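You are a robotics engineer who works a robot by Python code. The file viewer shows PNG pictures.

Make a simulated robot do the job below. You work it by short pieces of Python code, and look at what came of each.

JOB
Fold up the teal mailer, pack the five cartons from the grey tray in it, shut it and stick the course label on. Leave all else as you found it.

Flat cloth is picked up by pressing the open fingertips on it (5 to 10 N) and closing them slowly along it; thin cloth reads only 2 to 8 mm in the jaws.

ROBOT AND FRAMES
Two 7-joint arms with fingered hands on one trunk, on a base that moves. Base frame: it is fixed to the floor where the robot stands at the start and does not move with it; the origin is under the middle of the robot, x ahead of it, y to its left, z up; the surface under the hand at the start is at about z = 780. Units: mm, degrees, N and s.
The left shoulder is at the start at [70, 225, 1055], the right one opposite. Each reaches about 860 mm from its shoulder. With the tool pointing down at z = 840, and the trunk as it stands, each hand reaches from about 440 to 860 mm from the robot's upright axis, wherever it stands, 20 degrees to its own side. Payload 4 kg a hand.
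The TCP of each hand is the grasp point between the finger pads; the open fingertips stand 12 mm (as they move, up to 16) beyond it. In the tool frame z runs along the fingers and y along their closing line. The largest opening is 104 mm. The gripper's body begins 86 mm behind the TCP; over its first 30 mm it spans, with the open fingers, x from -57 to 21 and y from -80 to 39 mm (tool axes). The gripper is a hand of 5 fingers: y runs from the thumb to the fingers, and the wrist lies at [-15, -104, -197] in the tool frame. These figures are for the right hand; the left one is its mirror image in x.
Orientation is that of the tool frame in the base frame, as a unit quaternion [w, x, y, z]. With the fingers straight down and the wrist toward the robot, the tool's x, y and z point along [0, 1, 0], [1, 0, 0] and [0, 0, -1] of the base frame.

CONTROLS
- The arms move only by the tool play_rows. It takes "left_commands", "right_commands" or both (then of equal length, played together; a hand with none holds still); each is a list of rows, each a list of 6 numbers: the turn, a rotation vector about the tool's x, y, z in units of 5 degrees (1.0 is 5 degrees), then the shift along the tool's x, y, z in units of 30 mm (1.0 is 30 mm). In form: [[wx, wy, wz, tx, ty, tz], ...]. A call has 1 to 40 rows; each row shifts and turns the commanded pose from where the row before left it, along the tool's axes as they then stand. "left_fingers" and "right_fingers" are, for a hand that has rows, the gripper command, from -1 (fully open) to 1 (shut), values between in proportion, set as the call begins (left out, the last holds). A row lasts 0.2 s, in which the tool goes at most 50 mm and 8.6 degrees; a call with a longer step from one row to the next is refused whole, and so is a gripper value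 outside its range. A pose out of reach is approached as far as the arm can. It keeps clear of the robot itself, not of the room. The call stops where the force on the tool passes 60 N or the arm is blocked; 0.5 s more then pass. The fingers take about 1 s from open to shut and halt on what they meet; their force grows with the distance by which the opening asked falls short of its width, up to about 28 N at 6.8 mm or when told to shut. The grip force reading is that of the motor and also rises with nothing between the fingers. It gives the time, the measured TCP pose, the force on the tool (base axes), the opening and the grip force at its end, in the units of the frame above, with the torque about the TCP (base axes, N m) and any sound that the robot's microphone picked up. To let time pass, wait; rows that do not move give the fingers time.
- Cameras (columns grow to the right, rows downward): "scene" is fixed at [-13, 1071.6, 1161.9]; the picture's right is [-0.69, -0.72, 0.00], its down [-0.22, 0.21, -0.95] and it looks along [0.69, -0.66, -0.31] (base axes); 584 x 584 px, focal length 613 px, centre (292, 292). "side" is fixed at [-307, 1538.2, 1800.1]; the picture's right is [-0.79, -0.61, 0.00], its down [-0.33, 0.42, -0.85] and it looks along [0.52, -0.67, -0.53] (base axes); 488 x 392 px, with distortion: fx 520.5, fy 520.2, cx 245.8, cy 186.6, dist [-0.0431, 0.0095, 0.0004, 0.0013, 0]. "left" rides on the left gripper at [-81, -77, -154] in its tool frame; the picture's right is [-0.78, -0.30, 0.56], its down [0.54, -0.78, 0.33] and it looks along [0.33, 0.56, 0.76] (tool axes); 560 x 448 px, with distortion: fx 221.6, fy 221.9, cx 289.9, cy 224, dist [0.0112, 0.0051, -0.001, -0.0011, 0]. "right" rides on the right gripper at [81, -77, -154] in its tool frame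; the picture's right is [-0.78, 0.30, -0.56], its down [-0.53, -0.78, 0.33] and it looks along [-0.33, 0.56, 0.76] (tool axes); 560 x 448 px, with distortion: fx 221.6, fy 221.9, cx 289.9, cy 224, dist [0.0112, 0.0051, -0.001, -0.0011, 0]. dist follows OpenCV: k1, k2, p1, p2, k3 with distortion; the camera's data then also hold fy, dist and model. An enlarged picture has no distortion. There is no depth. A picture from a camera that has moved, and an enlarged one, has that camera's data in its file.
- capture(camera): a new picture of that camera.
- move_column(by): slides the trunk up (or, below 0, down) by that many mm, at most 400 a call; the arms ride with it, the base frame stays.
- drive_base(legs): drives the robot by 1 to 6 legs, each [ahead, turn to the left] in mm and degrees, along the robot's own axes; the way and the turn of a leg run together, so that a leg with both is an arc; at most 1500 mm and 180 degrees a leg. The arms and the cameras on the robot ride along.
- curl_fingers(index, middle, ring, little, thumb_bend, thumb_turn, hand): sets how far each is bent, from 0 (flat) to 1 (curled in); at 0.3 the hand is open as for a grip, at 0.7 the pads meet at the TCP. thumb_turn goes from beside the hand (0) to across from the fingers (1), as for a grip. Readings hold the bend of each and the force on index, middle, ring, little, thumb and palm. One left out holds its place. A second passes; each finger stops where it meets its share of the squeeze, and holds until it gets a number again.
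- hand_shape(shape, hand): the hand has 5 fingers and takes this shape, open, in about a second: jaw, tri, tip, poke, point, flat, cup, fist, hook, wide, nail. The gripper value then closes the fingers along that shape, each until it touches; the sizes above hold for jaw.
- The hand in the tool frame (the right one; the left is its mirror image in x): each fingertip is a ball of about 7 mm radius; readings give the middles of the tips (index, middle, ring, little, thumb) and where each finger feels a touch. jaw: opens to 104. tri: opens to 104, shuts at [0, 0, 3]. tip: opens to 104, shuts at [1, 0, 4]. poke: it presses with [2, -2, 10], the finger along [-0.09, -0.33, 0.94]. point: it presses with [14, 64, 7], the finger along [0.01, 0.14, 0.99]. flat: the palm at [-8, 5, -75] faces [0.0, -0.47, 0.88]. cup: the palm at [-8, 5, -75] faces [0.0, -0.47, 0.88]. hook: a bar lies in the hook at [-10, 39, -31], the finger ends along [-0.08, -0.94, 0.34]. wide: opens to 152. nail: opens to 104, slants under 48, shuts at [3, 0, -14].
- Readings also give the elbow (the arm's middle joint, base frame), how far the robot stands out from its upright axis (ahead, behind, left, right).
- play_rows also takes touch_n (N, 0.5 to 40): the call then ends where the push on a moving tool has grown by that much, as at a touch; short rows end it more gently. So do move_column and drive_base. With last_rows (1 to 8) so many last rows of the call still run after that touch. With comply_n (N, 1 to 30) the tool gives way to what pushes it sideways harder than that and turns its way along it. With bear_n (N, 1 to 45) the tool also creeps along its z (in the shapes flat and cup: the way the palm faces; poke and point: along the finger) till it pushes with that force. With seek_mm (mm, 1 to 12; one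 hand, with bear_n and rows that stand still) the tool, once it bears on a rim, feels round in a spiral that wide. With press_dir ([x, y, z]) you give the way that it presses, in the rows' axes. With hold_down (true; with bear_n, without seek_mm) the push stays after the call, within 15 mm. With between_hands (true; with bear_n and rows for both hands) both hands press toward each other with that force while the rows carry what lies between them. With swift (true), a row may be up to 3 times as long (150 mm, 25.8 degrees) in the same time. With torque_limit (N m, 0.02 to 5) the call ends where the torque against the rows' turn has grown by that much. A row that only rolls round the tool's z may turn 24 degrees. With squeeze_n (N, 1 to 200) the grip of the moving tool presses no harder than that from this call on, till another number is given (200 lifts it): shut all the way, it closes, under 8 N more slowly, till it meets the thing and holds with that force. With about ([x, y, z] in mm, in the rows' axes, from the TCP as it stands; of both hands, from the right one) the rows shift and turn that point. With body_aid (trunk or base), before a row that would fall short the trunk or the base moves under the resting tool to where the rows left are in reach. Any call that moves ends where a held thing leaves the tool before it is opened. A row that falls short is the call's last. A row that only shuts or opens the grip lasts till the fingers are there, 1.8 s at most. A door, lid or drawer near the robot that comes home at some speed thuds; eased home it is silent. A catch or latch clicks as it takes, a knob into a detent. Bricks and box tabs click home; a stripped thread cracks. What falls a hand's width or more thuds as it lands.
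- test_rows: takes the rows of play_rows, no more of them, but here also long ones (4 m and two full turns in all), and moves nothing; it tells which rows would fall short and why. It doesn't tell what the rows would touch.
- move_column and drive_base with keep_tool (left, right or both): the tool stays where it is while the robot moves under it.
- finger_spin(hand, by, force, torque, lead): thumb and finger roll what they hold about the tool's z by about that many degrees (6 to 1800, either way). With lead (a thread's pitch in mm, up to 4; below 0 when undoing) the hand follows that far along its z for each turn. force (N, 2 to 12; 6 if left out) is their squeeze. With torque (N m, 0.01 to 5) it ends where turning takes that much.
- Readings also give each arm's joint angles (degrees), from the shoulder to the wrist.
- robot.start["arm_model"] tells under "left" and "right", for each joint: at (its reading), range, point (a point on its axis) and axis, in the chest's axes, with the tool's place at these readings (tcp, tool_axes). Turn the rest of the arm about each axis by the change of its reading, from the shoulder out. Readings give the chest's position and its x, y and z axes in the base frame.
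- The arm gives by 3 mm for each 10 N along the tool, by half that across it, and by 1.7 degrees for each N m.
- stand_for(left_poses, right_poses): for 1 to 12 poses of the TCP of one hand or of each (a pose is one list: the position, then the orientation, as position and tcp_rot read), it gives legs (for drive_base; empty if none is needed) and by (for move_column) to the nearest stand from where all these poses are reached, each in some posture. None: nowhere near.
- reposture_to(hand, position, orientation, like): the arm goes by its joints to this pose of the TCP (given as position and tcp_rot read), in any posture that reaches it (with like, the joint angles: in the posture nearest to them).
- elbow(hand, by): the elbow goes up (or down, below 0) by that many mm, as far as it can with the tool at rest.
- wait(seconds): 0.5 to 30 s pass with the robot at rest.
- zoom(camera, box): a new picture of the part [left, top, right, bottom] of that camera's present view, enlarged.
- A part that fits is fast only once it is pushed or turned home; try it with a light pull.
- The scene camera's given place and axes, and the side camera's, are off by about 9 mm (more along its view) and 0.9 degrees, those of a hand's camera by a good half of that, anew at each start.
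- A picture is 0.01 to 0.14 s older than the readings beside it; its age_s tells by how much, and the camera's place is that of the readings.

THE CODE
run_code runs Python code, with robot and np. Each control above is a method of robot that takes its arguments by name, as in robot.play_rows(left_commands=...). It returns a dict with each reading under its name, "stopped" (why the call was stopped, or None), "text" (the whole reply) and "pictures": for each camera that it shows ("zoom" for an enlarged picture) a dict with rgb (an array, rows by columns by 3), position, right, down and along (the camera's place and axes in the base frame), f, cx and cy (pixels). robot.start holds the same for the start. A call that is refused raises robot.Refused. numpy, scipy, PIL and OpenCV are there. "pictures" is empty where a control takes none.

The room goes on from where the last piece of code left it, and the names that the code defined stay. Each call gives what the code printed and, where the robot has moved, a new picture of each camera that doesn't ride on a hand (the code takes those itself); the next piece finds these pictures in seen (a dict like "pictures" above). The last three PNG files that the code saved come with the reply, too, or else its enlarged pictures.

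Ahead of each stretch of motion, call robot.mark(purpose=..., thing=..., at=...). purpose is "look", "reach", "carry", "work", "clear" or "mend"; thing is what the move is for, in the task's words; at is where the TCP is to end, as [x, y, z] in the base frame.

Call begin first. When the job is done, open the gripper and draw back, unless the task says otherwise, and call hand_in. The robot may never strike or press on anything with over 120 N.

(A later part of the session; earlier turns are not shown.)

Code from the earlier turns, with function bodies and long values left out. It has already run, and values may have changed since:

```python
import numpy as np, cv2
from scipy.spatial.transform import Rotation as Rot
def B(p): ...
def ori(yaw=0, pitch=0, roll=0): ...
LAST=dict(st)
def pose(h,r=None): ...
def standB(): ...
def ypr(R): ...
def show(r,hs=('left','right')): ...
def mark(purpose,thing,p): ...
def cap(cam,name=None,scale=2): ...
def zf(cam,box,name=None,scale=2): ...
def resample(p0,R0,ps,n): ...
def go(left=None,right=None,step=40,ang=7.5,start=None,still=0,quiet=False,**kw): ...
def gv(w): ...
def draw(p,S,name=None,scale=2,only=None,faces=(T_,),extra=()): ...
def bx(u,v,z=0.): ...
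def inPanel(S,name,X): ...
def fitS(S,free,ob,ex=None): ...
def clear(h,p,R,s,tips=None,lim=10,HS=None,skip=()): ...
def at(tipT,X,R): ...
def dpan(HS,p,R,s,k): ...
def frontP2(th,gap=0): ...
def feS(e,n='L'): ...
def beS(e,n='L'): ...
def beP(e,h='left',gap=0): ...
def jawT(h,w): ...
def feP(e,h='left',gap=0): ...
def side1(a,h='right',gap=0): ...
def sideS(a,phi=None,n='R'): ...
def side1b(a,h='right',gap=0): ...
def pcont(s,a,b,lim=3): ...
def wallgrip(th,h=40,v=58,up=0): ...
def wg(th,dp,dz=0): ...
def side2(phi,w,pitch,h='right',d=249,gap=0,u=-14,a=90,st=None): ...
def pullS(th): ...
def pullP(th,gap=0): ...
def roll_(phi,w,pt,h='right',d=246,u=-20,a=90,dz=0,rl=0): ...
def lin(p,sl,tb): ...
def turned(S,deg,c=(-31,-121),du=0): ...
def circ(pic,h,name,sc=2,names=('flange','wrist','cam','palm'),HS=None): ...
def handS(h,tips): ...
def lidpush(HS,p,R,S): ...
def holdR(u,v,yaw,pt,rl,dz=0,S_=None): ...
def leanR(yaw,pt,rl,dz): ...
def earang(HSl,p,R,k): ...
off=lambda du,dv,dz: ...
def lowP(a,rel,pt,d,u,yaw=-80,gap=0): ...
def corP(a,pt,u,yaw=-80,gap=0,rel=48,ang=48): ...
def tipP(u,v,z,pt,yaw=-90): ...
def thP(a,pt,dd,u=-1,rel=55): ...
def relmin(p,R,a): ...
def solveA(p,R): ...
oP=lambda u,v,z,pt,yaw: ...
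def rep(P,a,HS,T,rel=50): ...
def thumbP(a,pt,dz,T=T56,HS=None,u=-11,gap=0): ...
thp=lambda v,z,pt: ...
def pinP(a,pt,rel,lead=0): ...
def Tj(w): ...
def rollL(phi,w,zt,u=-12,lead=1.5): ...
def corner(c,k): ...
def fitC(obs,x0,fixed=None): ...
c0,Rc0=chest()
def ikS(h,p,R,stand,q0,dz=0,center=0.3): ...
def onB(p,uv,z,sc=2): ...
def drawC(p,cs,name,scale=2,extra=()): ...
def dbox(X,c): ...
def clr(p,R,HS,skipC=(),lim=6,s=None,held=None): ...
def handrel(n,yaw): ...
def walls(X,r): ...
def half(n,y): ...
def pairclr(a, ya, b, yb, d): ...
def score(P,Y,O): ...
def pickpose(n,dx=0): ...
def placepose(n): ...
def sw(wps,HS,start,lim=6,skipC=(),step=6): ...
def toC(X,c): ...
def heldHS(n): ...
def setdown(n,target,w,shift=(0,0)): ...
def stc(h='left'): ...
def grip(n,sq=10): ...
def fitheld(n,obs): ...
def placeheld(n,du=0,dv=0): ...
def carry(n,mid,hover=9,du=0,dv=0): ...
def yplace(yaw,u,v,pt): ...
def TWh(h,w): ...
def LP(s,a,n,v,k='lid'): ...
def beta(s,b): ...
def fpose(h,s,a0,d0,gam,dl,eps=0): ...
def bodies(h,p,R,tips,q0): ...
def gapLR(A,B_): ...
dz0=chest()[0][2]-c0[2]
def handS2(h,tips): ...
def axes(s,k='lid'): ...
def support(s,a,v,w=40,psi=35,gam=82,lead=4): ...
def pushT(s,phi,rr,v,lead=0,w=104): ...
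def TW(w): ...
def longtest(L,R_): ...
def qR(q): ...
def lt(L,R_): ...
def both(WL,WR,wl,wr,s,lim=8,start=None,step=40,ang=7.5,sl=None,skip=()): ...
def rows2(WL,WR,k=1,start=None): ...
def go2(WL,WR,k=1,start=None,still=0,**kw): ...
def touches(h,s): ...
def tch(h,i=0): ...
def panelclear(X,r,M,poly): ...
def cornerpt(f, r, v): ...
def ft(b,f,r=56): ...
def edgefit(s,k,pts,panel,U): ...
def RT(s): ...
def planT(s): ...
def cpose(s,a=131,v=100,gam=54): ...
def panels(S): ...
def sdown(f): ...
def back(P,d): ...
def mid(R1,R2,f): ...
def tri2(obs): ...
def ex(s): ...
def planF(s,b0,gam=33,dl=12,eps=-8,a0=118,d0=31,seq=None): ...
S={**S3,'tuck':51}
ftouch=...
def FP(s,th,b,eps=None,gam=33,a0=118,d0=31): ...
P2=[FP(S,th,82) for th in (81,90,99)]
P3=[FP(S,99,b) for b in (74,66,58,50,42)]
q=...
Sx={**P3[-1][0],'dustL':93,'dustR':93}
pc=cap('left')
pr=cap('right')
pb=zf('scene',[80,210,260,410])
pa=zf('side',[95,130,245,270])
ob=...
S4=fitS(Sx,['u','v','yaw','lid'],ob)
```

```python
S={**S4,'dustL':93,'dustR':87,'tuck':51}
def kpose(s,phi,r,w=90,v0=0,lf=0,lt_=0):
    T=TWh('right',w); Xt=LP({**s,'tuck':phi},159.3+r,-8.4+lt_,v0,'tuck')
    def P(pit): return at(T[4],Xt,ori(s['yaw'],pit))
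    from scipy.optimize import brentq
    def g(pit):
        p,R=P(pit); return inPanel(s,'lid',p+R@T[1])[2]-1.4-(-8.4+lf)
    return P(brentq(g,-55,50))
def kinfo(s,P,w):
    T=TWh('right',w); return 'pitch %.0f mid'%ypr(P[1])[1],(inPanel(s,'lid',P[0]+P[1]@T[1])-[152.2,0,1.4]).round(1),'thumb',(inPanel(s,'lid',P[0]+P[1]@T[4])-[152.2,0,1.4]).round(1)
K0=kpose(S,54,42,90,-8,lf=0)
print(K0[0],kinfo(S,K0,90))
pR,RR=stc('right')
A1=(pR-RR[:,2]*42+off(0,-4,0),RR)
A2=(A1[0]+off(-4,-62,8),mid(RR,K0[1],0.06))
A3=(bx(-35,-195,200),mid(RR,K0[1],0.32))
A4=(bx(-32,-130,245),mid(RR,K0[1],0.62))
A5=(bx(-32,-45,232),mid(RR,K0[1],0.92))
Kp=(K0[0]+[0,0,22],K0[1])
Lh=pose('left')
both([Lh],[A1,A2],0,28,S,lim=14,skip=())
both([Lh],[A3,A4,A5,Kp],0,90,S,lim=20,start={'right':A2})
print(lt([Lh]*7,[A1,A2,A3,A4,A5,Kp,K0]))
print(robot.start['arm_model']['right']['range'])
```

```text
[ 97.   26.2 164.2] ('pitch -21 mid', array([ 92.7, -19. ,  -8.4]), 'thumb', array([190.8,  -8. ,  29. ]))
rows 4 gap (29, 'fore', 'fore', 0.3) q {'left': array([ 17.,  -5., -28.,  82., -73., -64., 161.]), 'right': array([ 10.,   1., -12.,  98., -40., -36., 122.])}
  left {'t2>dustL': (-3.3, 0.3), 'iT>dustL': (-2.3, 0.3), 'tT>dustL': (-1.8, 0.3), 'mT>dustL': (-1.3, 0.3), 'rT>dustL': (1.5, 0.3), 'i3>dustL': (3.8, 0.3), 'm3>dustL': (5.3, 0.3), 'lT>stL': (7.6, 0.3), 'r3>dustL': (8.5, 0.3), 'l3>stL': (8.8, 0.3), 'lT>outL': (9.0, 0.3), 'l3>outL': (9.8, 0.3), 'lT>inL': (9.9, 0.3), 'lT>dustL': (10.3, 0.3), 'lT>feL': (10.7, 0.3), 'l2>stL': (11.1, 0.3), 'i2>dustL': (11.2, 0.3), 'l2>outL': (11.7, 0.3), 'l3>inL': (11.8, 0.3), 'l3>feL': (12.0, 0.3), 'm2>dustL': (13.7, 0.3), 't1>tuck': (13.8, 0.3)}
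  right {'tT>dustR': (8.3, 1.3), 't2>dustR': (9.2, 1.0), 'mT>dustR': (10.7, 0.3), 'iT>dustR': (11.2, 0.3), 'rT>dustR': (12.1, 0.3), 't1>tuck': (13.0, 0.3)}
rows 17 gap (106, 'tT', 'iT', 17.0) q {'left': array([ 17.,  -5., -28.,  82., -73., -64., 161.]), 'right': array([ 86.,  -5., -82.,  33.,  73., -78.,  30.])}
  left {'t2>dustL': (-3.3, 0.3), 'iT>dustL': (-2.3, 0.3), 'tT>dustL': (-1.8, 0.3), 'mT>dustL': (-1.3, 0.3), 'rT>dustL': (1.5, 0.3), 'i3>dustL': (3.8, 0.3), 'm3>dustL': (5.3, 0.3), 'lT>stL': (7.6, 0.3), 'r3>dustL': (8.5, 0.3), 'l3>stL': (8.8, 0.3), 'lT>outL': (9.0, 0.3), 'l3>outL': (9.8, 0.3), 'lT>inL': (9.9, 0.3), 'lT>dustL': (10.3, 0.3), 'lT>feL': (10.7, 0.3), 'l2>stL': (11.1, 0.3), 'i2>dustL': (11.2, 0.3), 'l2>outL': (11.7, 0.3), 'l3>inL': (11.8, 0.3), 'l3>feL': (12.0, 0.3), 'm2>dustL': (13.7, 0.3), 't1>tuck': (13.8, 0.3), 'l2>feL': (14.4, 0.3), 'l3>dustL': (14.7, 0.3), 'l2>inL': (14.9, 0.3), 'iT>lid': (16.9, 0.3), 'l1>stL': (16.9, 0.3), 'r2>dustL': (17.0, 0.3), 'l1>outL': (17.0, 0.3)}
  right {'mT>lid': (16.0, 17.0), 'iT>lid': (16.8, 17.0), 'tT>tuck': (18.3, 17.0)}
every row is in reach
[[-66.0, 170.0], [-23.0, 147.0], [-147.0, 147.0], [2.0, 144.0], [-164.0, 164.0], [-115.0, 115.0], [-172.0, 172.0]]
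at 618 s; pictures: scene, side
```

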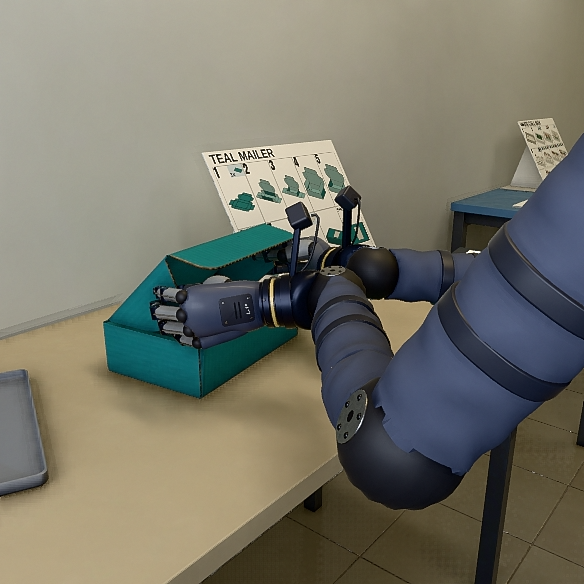

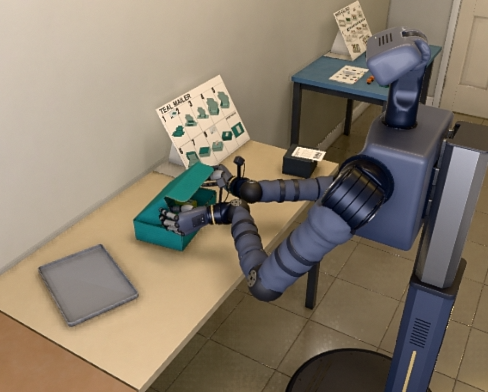

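```python
mark('clear','right dust flap of the teal mailer',A2[0])
sR=stc('right')
r=go2(None,[sR]*3+resample(*sR,[A1],2)+resample(*A1,[A2],2),1,start={'right':sR},right_fingers=gv(34))
ok=r is not None and r['stopped'] is None and max(LAST['right_finger forces'])<0.5
if ok:
    mark('reach','lid and tuck flap of the teal mailer',Kp[0])
    r=go(right=[A3,A4,A5,Kp],start={'right':stc('right')},right_fingers=gv(90))
show(r,['left']); ftouch('left',S)
pc=cap('left'); pr=cap('right'); pb=zf('scene',[80,190,300,410]); pa=zf('side',[95,130,245,270])
draw(pr,S,'c.png',1.8,only=['dustR','dustL','stL','stR','tuck','front','lid']); draw(pa,S,'a.png',1.8,only=['dustR','dustL','stL','stR','tuck','front']); draw(pb,S,'b.png',1.6,only=['dustL','outL','lid','tuck'])
```

```text
t 620.8 stopped: None | stand [-578.2    9.4    0.6] cz 1202.0
  right p [  84.9 -157.2  143. ] ypr [-62.5   0.8  76.3] F [-0.4  0.7  0.5] w 34.5 ff [0.0, 0.0, 0.0, 0.0, 0.0, 0.1] q [ 21.  24. -38.  98. -38. -53. 151.] el [-383. -339.  142.]
  > left_touch: [[-5.6, -0.6, 4.8], [10.0, 0.0, 4.5], [27.6, -0.4, 0.6], -, [-0.8, -3.9, 1.3]]
  > right joints allow a turn about the tool's z of: [150.0, -230.0]
t 624.7 stopped: None | stand [-578.2    9.4    0.6] cz 1201.9
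  right p [ 96.8  25.9 186.4] ypr [  8.7 -21.4   0. ] F [-0.1 -0.1  0. ] w 89.6 ff [0.1, 0.0, 0.1, 0.0, 0.0, 0.0] q [ 83.  -6. -71.  32.  62. -81.  28.] el [-184. -162.  395.]
  > left_touch: [[-5.9, 0.1, 5.5], [10.7, 0.5, 4.4], [27.9, 0.2, 0.1], -, [-0.3, -3.0, 2.5]]
  > right joints allow a turn about the tool's z of: [20.0, -30.0]
t 624.7 stopped: None | stand [-578.2    9.4    0.6] cz 1201.9
  left p [ 77.6 143.9 130.2] ypr [ 86.3  -0.9 -81.1] F [-0.8  0.2  2.2] w 0.1 ff [17.0, 4.7, 4.3, 0.0, 24.8, 0.1] q [ 30.  10. -52.  82. -53. -82. 170.] el [-339.  274.  143.]
  > left_touch: [[-5.9, 0.1, 5.5], [10.7, 0.5, 4.4], [27.9, 0.2, 0.1], -, [-0.3, -3.0, 2.5]]
  > right joints allow a turn about the tool's z of: [20.0, -30.0]
left [('i', [119.3, 25.5, 3.0]), ('m', [110.7, 39.7, 1.4]), ('r', [104.6, 56.3, -0.4]), ('t', [119.1, 32.3, 5.0])]
at 625 s; pictures: scene, side, c.png, a.png, b.png
```

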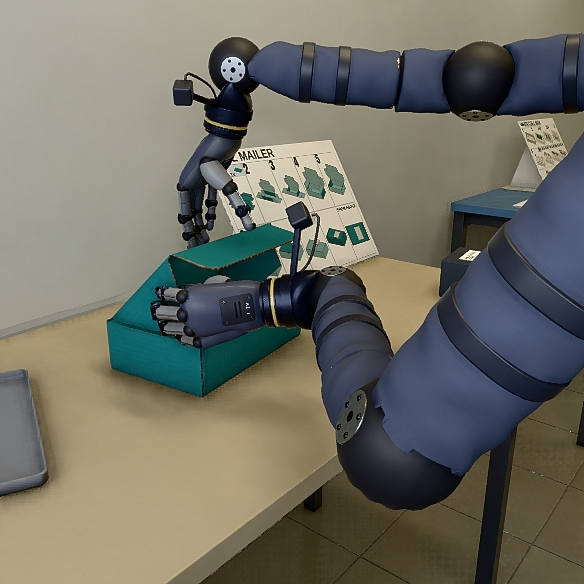

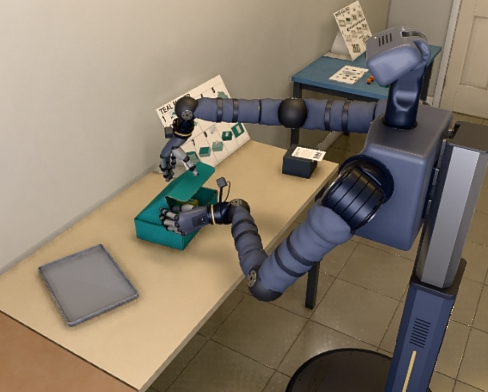

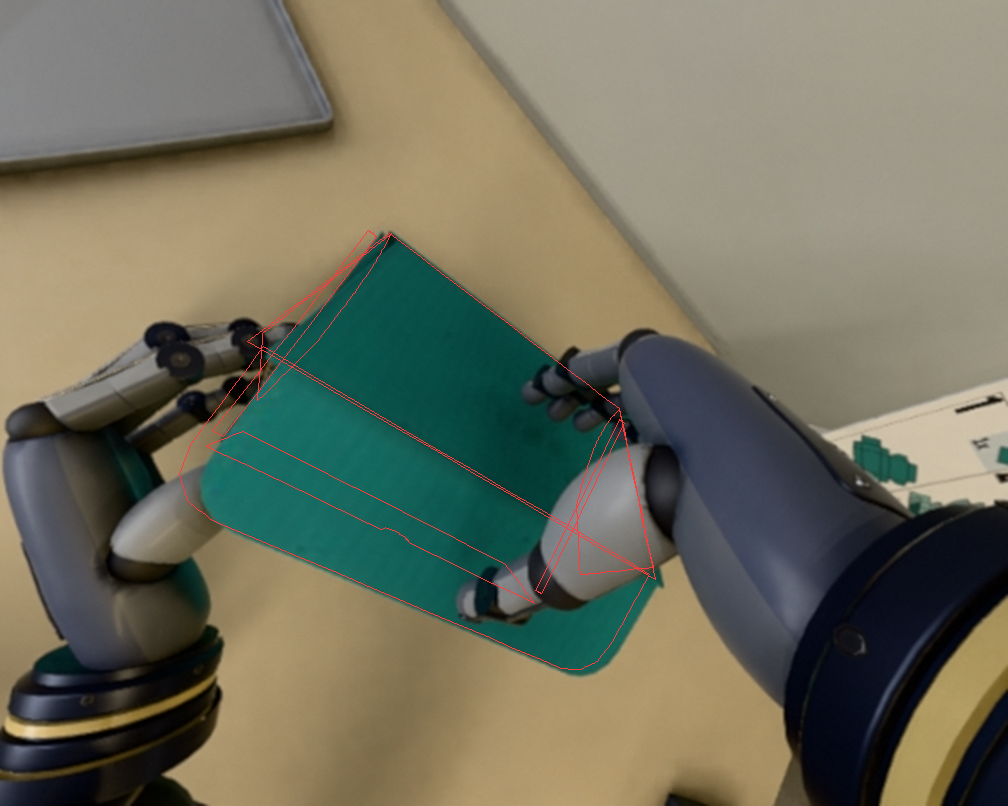

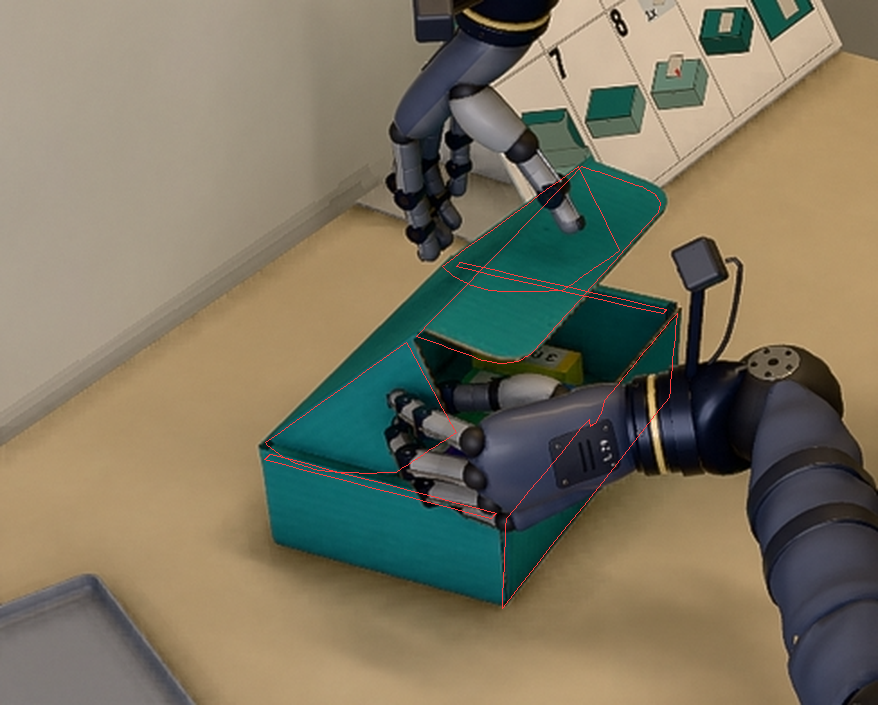

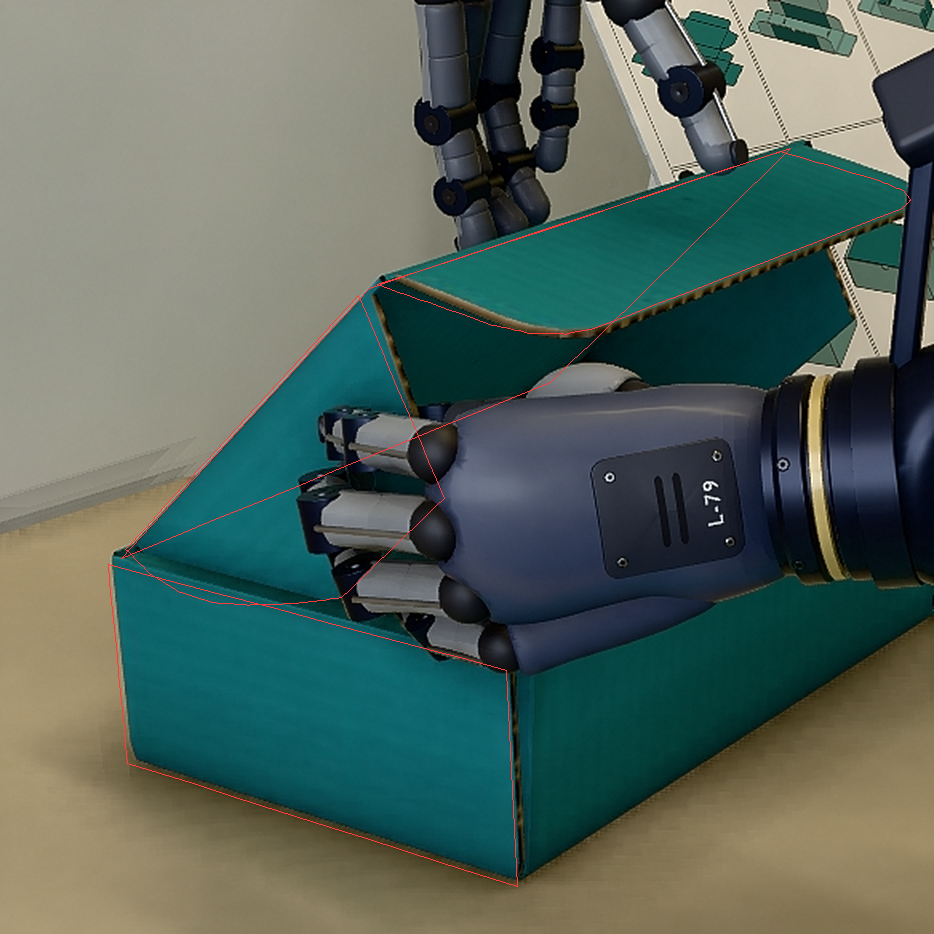

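```python
ob=[(pb,1.6,(381,277),'lid',311.5,114.5,0),(pb,1.6,(808,142),'lid',311.5,-114.5,0),(pr,1.8,(663,586),'lid',311.5,-114.5,0),(pr,1.8,(393,233),'lid',152.2,114.5,0),(pb,1.6,(135,759),'outL',83,126,0),(pb,1.6,(521,880),'outL',-83,126,0),(pb,1.6,(113,553),'outL',83,197,0),(pa,1.8,(275,543),'outL',83,126,0),(pa,1.8,(503,605),'outL',-83,126,0)]
S5=fitS(S,['u','v','yaw','lid'],ob); print('beta',180-S5['back']-S5['lid'])
S5=fitS(S5,['dustR'],[(pb,1.6,(857,319),'dustR',283,-176.5,1.4)])
ftouch('left',S5)
pc=cap('left'); draw(pc,S5,'a.png',1.8,only=['dustR','stR','tuck','front'])
pz=zf('side',[180,160,225,205],'b.png',2)
draw(pr,S5,'c.png',1.8,only=['tuck','lid'],faces=(0,))
```

```text
{'u': 115.81, 'v': 32.0, 'yaw': 7.99, 'lid': 52.67} res [1.3 2.7 0.9 4.3 0.4 1.  2.8 0.4 3.1] []
beta 42.75
{'dustR': 85.68} res [0.9] []
left [('i', [119.3, 24.2, -1.8]), ('m', [110.9, 38.4, -3.4]), ('r', [104.9, 55.0, -5.2]), ('t', [119.1, 30.9, 0.2])]
at 625 s; pictures: a.png, b.png, c.png
```

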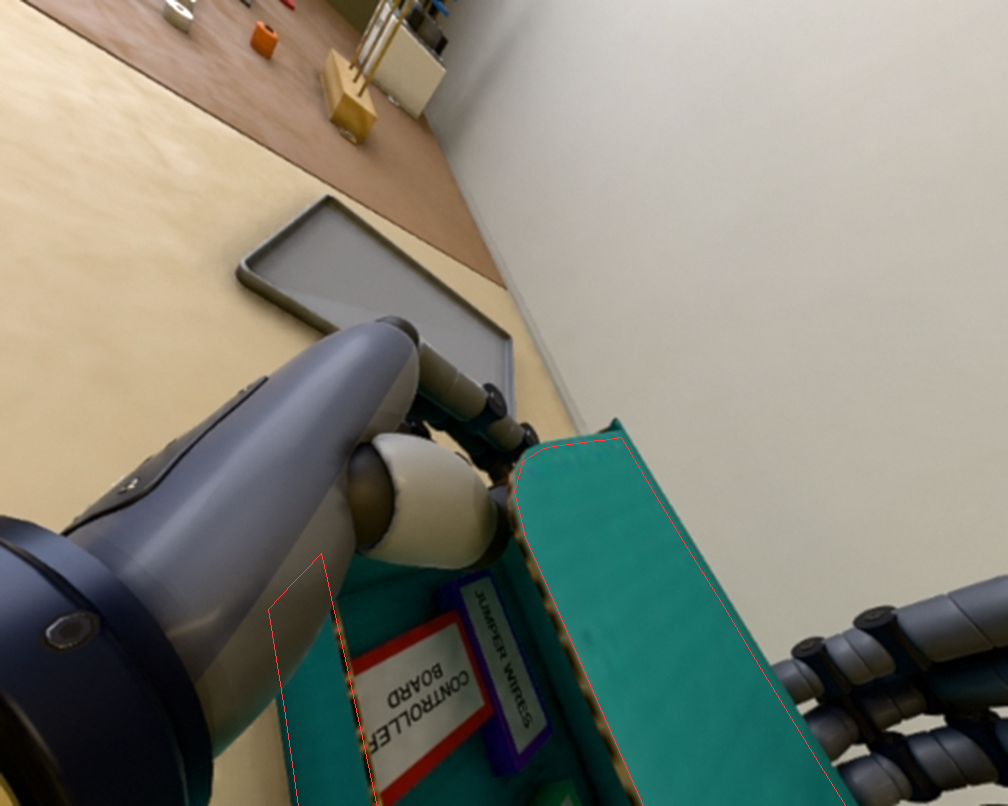

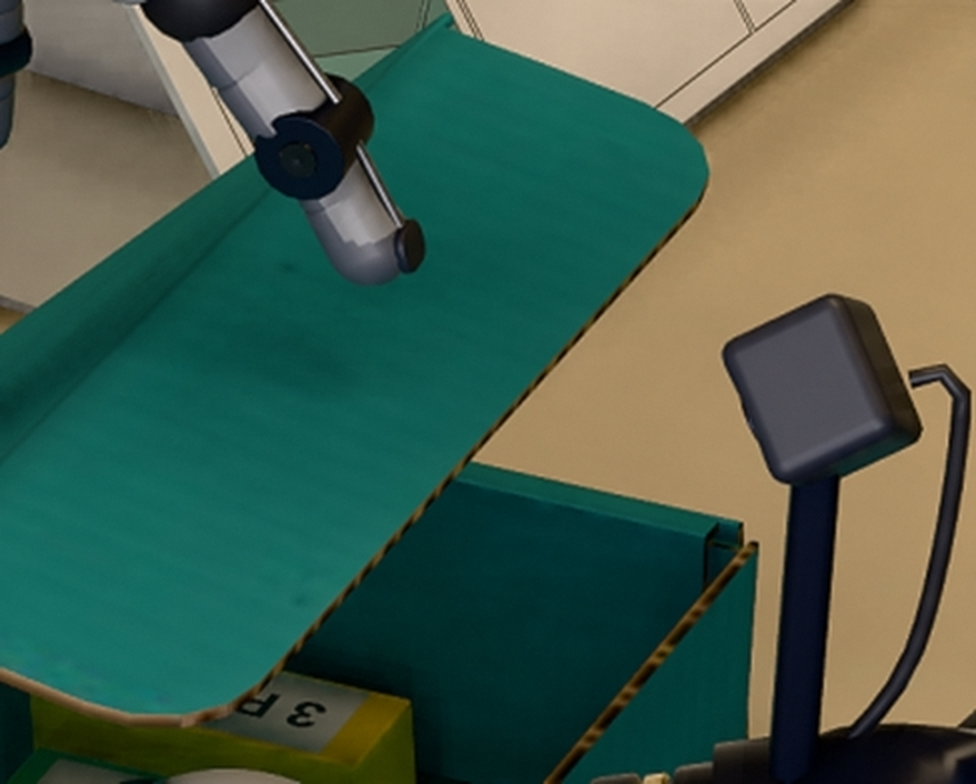

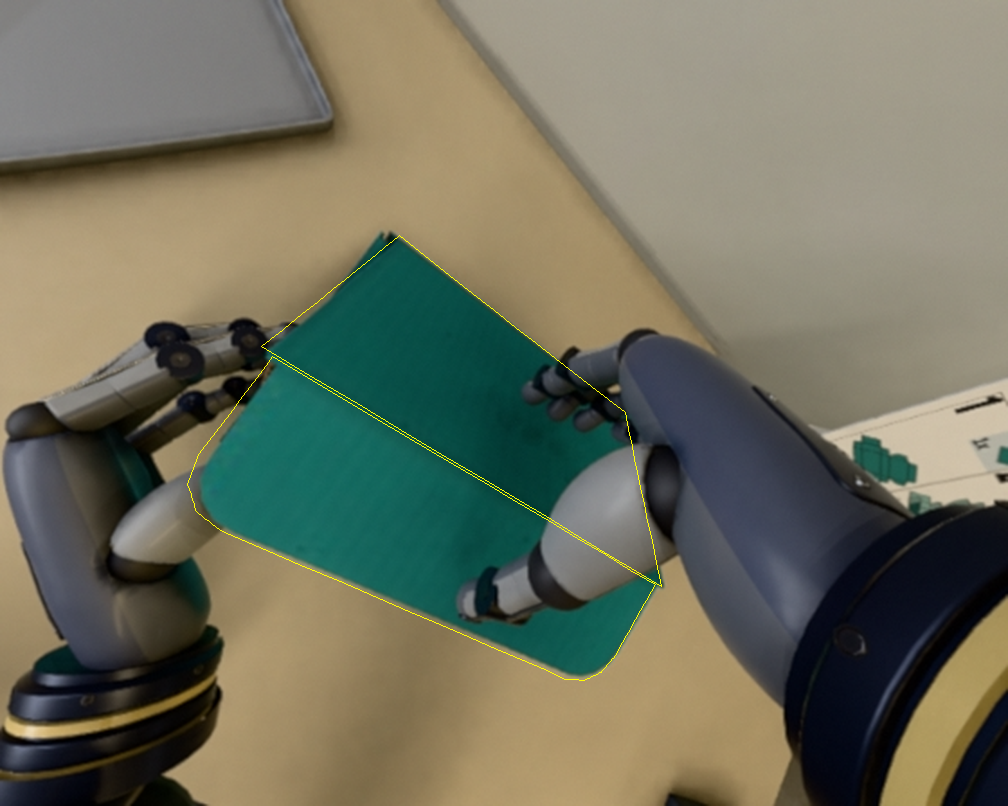

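```python
S={**S5,'dustL':88,'dustR':86}
print('scene cam',B(pb['position']).round(),'side cam',B(pa['position']).round())
print('dz0',dz0); print(LAST['text'][:1500])
```

```text
scene cam [-520.  624.  384.] side cam [-774. 1129. 1022.]
dz0 -0.10000000000013642
time: 624.7
left_position: [654.6, 670.2, 909.7]
left_tcp_rot: [0.65, -0.029, 0.759, 0.014]
left_wrist_force: [-0.8, 0.1, 2.2]
left_torque: [0.07, 0.04, 0.04]
left_gripper_width: 0.1
left_grasp_force: 27.9
left_shape: jaw
left_bend: [0.71, 0.71, 0.71, 0.72, 0.69, 1.0]
left_finger forces: [17.0, 4.7, 4.3, 0.0, 24.8, 0.1]
left_fingertips: [[-5.4, 4.0, 3.9], [11.3, 5.9, 3.4], [27.7, 3.8, -1.0], [42.2, 1.7, -11.9], [-0.2, -7.7, 2.1]]
left_touch: [[-5.9, 0.1, 5.5], [10.7, 0.5, 4.4], [27.9, 0.2, 0.1], -, [-0.3, -3.0, 2.5]]
left_joint angles: [29.5, 9.9, -51.7, 81.9, -52.9, -81.6, 170.5]
left_elbow: [224.5, 746.9, 922.3]
right_position: [688.5, 555.5, 965.9]
right_tcp_rot: [-0.112, 0.592, 0.785, -0.148]
right_wrist_force: [-0.1, -0.1, 0.0]
right_torque: [-0.02, -0.02, 0.01]
right_gripper_width: 89.6
right_grasp_force: 0.0
right_shape: jaw
right_bend: [0.35, 0.36, 0.35, 0.38, 0.36, 0.98]
right_finger forces: [0.1, 0.0, 0.1, 0.0, 0.0, 0.0]
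right_fingertips: [[5.5, 51.3, 3.6], [-11.0, 51.6, 4.0], [-26.4, 52.9, 0.1], [-42.3, 49.6, -15.9], [0.1, -52.3, 2.9]]
right_joint angles: [83.2, -5.8, -71.1, 32.4, 62.5, -80.8, 28.3]
right_elbow: [433.3, 333.6, 1174.5]
right joints allow a turn about the tool's z of: [20.0, -30.0]
trunk travel left (down, up): [-697.0, 243.0]
robot x, y, heading: [21.0, 454.2, 7.8]
stands out: [763.0, 270.0, 342.0, 308.0]
chest position: [18.6, 451.1, 1201.9]
chest axes: [[0.9909, 0.1345, 0.0002], [-0.1345, 0.9909, 0.0005], [-0.0001, -0.0005, 1.0]]
at 625 s; pictures: none, as the robot has not moved
```

```python
stand=np.array(standB()); rng=np.array(robot.start['arm_model']['right']['range'])
def marg(q): return float(np.min(np.minimum(q-rng[:,0],rng[:,1]-q)))
def search(h,p,R,dz,stand=stand,n=24,seed=0):
    g=np.random.default_rng(seed); out=[]
    for i in range(n):
        q0=rng[:,0]+(rng[:,1]-rng[:,0])*g.uniform(.15,.85,7)
        q,e,a,pts=ikS(h,p,R,stand,q0,dz=dz0+dz)
        if e<2 and a<1.5 and not any(np.abs(q-o[0]).max()<25 for o in out): out.append((q,pts))
    return out
def palmup(yaw,pitch):
    # same tool z as ori(yaw,pitch) but rolled 180 about it
    return ori(yaw,pitch)@Rot.from_euler('z',180,degrees=True).as_matrix()
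print('chest now',LAST['chest position'][2],'c0',c0)
for name,p,R in [('pick down',(-150,-514,73),ori(8,78)),('pick up',(-150,-514,73),palmup(8,88)),('place down',(65,25,120),ori(8,65)),('place up',(65,25,120),palmup(8,65))]:
    for dz in (0,-150):
        for q,pts in search('right',p,R,dz): print(name,dz,q.round(),'m',round(marg(q)),'el',pts[3].round(),'wr',pts[5].round())
```

```text
chest now 1201.9 c0 [-726.     5.3  336.4]
pick down 0 [ 22.  85. -87.  86.  83.  91.   3.] m 24 el [-489. -542.  294.] wr [-360. -559.   12.]
pick down 0 [ -39.   53.   14.   86. -142.  -58. -159.] m 13 el [-614. -483.  175.] wr [-360. -559.   12.]
pick down 0 [ 15.   4.  81.  86. 100. -88. -89.] m 27 el [-418. -254.   21.] wr [-360. -559.   12.]
pick down 0 [-10.  14.  53.  86. -46.  62.  78.] m 37 el [-549. -312.   23.] wr [-360. -559.   12.]
pick down 0 [ 10.   5.  74.  86. -73.  82.  90.] m 28 el [-448. -261.   15.] wr [-360. -559.   12.]
pick down 0 [-31.  38.  27.  86.   8.  51.  41.] m 35 el [-623. -424.  107.] wr [-360. -559.   12.]
pick down 0 [  47.   85. -115.   86.   85.   93.    3.] m 22 el [-479. -541.  299.] wr [-360. -559.   12.]
pick down 0 [-43.  68.  -0.  86.  60.  70.  10.] m 23 el [-575. -522.  233.] wr [-360. -559.   12.]
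pick down -150 [ 48. 108. -96. 107.  81.  73.   6.] m 37 el [-570. -535.  240.] wr [-360. -559.   12.]
pick down -150 [ -53.   51.   45.  107. -146.  -37. -146.] m 13 el [-658. -480.   56.] wr [-360. -559.   12.]
pick down -150 [ 23.   7.  78. 107.  91. -84. -63.] m 30 el [-377. -274. -111.] wr [-360. -559.   12.]
pick down -150 [-12.  22.  56. 107. -55.  47. 104.] m 37 el [-559. -353. -110.] wr [-360. -559.   12.]
pick down -150 [ 19.   8.  75. 107. -86.  79. 116.] m 31 el [-400. -280. -119.] wr [-360. -559.   12.]
pick down -150 [-45.  45.  45. 107.  17.  33.  47.] m 21 el [-654. -459.   17.] wr [-360. -559.   12.]
pick down -150 [ 108.  119. -131.  107. -124.  -48. -162.] m 10 el [-644. -511.  128.] wr [-360. -559.   12.]
pick down -150 [ 128.  130. -135.  107.   32.   36.   35.] m 12 el [-658. -477.   51.] wr [-360. -559.   12.]
pick down -150 [ 141.  139. -134.  107.    3.   32.   59.] m 8 el [-647. -442.  -10.] wr [-360. -559.   12.]
pick down -150 [ 141.   55.  134.  106.  -70. -112. -169.] m 3 el [-388. -493.  315.] wr [-360. -561.   14.]
pick down -150 [-29.  34.  49. 107. -22.  34.  79.] m 37 el [-626. -411.  -53.] wr [-360. -559.   12.]
pick up 0 [  64.  109. -102.  114.  -64.    2.  -34.] m 30 el [-591. -533.  373.] wr [-344. -526.  184.]
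pick up 0 [ -15.   24.   51.  114. -117.   78.  -36.] m 30 el [-573. -366.   49.] wr [-344. -526.  184.]
pick up 0 [ -38.   42.   45.  114. -106.   52.  -25.] m 28 el [-641. -447.  141.] wr [-344. -526.  184.]
pick up 0 [ 58. 109. -98. 114. -11.   1. -86.] m 30 el [-584. -534.  381.] wr [-344. -526.  184.]
pick up 0 [101.  19. 125. 114. -53. -93.  31.] m 22 el [-205. -332.  383.] wr [-344. -526.  184.]
pick up 0 [ 108.   24.  129.  114.  122.   85. -155.] m 17 el [-225. -360.  419.] wr [-344. -526.  184.]
pick up 0 [ -6.  18.  55. 114.  56. -88. 138.] m 27 el [-527. -330.   27.] wr [-344. -526.  184.]
pick up -150 [ 90. 120. -90. 120. -82.  39. -11.] m 24 el [-654. -512.  186.] wr [-344. -526.  184.]
pick up -150 [ -17.   45.   58.  120. -106.   86.  -14.] m 24 el [-560. -460.  -29.] wr [-344. -526.  184.]
pick up -150 [   9.  138.  -57.  120. -117.  -22.   47.] m 9 el [-532. -449.  419.] wr [-344. -526.  184.]
pick up -150 [ 29. 129. -61. 120.   4.  11. -81.] m 18 el [-594. -481.  363.] wr [-344. -526.  184.]
pick up -150 [127.  12. 110. 120. -74. -87.  40.] m 24 el [-251. -298.  374.] wr [-344. -526.  184.]
pick up -150 [ 119.  122. -106.  120.  -91.   55.  -10.] m 24 el [-643. -506.  105.] wr [-344. -526.  184.]
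pick up -150 [ 37. 127. -64. 120. 154. -12. 126.] m 10 el [-611. -490.  339.] wr [-344. -526.  184.]
pick up -150 [ 134.   15.  113.  120.  102.   79. -142.] m 24 el [-279. -313.  401.] wr [-344. -526.  184.]
pick up -150 [ -6.  40.  57. 120.  69. -95. 163.] m 9 el [-523. -441.  -54.] wr [-344. -526.  184.]
place down 0 [ 42.  19. -70.  94. 123.  58. -87.] m 41 el [-291. -299.  103.] wr [-154.  -21.  109.]
place down 0 [  9. -18. -17.  94. -66.  -9.  49.] m 5 el [-442. -107.   31.] wr [-154.  -21.  109.]
place down 0 [ 33.  14. -58.  94. -62. -50.  87.] m 37 el [-323. -278.   71.] wr [-154.  -21.  109.]
place down 0 [  18.   -0.  -35.   94.  110.   29. -107.] m 23 el [-394. -200.   27.] wr [-154.  -21.  109.]
place down -150 [  58.   20.  -68.  107.  147.   67. -104.] m 17 el [-236. -309.   26.] wr [-154.  -21.  109.]
place down -150 [ 30.  -3. -33. 107. -37. -44.  38.] m 20 el [-330. -184.  -89.] wr [-154.  -21.  108.]
place down -150 [ 50.  16. -58. 107. -35. -62.  68.] m 37 el [-255. -289.  -11.] wr [-154.  -21.  108.]
place up 0 [ 100.   10. -111.   85. -106.   62.   74.] m 33 el [-186. -253.  388.] wr [-70.  21. 298.]
place up 0 [  75.   12.  -76.   85.   49.  -85. -119.] m 30 el [-193. -261.  256.] wr [-70.  21. 298.]
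place up -150 [ 117.   10. -108.   82.  -87.   68.   64.] m 33 el [-214. -252.  330.] wr [-70.  21. 298.]
place up -150 [ 105.   12.  -91.   82.   80.  -81. -117.] m 34 el [-194. -263.  272.] wr [-70.  21. 298.]
at 625 s; pictures: none, as the robot has not moved
```

```python
K0=kpose(S,54,42,90,-4,lf=3.5,lt_=1.5)
mark('reach','lid and tuck flap of the teal mailer',K0[0])
r=go2(None,[K0],5,start={'right':stc('right')},touch_n=2.5)
touches('right',S); show(r,['left'])
pL,RL=stc('left')
B1=(pL-RL[:,2]*42+off(0,4,0),RL); Rr_=ori(10,25)
B2=(B1[0]+off(-4,62,8),mid(RL,Rr_,0.06)); B3=(np.array([-30,290,185.]),mid(RL,Rr_,0.45))
Rh=pose('right')
both([B1,B2],[Rh],34,90,{**S,'tuck':57},lim=14)
both([B3],[Rh],34,90,S,lim=14,start={'left':B2})
print(lt([B1,B2,B3],[Rh]*3))
```

```text
t 626.4 stopped: stopped in row 5 (right hand): the force on the tool changed by as much as was asked; the commanded pose now lies on the row's line, as far along as the tool got | stand [-578.2    9.4    0.6] cz 1203.7
  right p [ 95.2  24.7 165.9] ypr [  7.9 -21.7   0.1] F [0.2 0.6 0.3] w 88.5 ff [0.0, 0.7, 0.0, 0.0, 0.0, 0.0] q [ 84.  -5. -81.  33.  71. -77.  31.] el [-185. -164.  393.]
  > left_touch: [[-6.4, 0.0, 4.9], [10.0, 0.3, 4.2], [27.8, 0.2, 0.4], -, [0.2, -2.3, 1.7]]
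  > right_touch: [-, [-11.0, 52.6, 12.1], -, -, -]
  > right joints allow a turn about the tool's z of: [20.0, -30.0]
  > stopped in row 5 (right hand): the force on the tool changed by as much as was asked; the commanded pose now lies on the row's line, as far along as the tool got
right m [140.7  19.9 135.2] lid [ 90.7 -15.4  -2.3] tuck [-45.  -15.4  51.9]
t 626.4 stopped: stopped in row 5 (right hand): the force on the tool changed by as much as was asked; the commanded pose now lies on the row's line, as far along as the tool got | stand [-578.2    9.4    0.6] cz 1203.7
  left p [ 77.6 144.2 130.3] ypr [ 86.5  -0.8 -81. ] F [ 0.2 -0.6  0. ] w 0.1 ff [16.1, 5.2, 3.8, 0.1, 25.3, 0.0] q [ 30.  10. -52.  82. -53. -82. 170.] el [-343.  276.  144.]
  > left_touch: [[-6.4, 0.0, 4.9], [10.0, 0.3, 4.2], [27.8, 0.2, 0.4], -, [0.2, -2.3, 1.7]]
  > right_touch: [-, [-11.0, 52.6, 12.1], -, -, -]
  > right joints allow a turn about the tool's z of: [20.0, -30.0]
  > stopped in row 5 (right hand): the force on the tool changed by as much as was asked; the commanded pose now lies on the row's line, as far along as the tool got
rows 4 gap (93, 'tT', 'iT', 0.3) q {'left': array([  5.,   0., -20., 102., -67., -56., 144.]), 'right': array([ 83.,  -5., -79.,  33.,  69., -77.,  31.])}
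  left {'t1>tuck': (7.1, 0.3), 'tT>dustL': (9.2, 1.3), 't2>dustL': (9.8, 0.7), 't2>tuck': (10.1, 0.7)}
  right {'mT>lid': (1.1, 0.3), 'iT>lid': (1.9, 0.3), 'tT>tuck': (4.1, 0.3), 'rT>lid': (5.1, 0.3), 'm3>lid': (7.8, 0.3), 'i3>lid': (8.8, 0.3), 't2>tuck': (10.0, 0.3), 'r3>lid': (12.0, 0.3)}
rows 6 gap (162, 'tT', 'tT', 0.3) q {'left': array([ -3.,  20.,  -8., 126., -26., -56.,  89.]), 'right': array([ 83.,  -5., -79.,  33.,  69., -77.,  31.])}
  left {}
  right {'tT>tuck': (-0.2, 0.3), 'mT>lid': (1.1, 0.3), 'iT>lid': (1.9, 0.3), 'rT>lid': (5.1, 0.3), 't2>tuck': (6.5, 0.3), 'm3>lid': (7.8, 0.3), 'i3>lid': (8.8, 0.3), 'r3>lid': (12.0, 0.3)}
every row is in reach
at 626 s; pictures: scene, side
```

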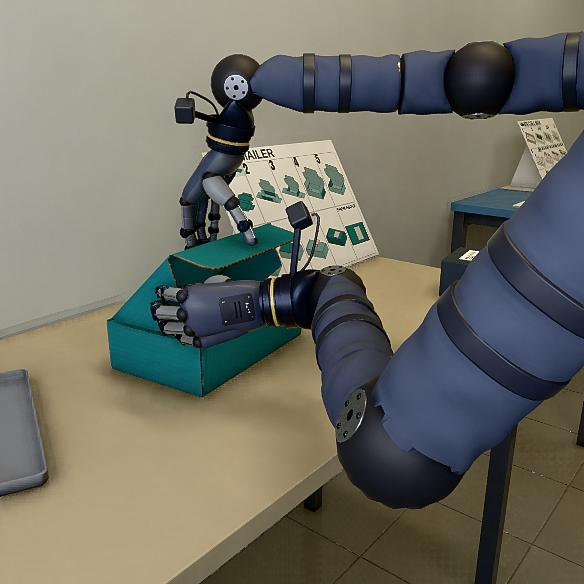

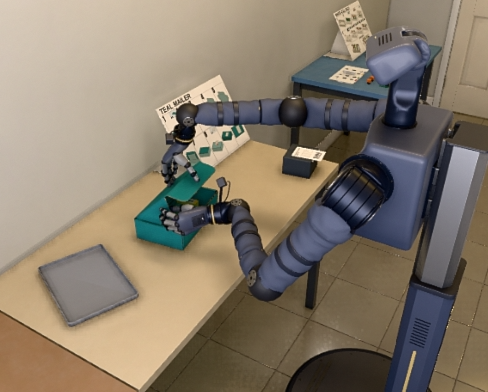

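```python
B3=(np.array([5,295,190.]),mid(RL,Rr_,0.45))
mark('clear','left dust flap of the teal mailer',B3[0])
sL=stc('left'); sR=stc('right')
WL=[sL]*3+resample(*sL,[B1],2)+resample(*B1,[B2],2)+resample(*B2,[B3],7)
WR=resample(*sR,[K0],2)+[K0]*(len(WL)-2)
r=go2(WL,WR,1,start={'left':sL,'right':sR},left_fingers=gv(34))
touches('right',S)
pr=cap('right'); pb=zf('scene',[80,190,300,410]); pa=zf('side',[95,130,245,270])
draw(pr,S,'c.png',1.8,only=['tuck','lid'],faces=(0,)); draw(pa,S,'a.png',1.8,only=['dustL','stL','stR','tuck','front','outL']); draw(pb,S,'b.png',1.6,only=['dustL','outL','lid','tuck'])
```

```text
t 629.7 stopped: None | stand [-578.2    9.4    0.6] cz 1204.4
  left p [  4.7 295.8 190.2] ypr [ 58.6  23.8 -51.4] F [ 0.  -0.5  0.1] w 34.2 ff [0.0, 0.0, 0.0, 0.0, 0.1, 0.0] q [ 26.  54. -48. 120. -22. -71. 130.] el [-414.  492.  247.]
  right p [ 95.3  25.2 162.8] ypr [  7.9 -22.5   0. ] F [1.  0.5 2.9] w 87.9 ff [0.4, 1.7, 0.0, 0.0, 0.2, 0.0] q [ 84.  -6. -81.  30.  72. -76.  29.] el [-186. -158.  394.]
  > right_touch: [[6.6, 49.4, 9.7], [-11.1, 53.6, 12.5], -, -, -]
  > left joints allow a turn about the tool's z of: [100.0, -100.0]
  > right joints allow a turn about the tool's z of: [20.0, -30.0]
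right i [135.9  37.5 134.9] lid [92.2  2.7 -0.5] tuck [-42.6   2.7  51.9]
right m [141.1  20.4 130.7] lid [ 87.3 -15.    0.7] tuck [-44.8 -15.   56.4]
at 630 s; pictures: scene, side, c.png, a.png, b.png
```

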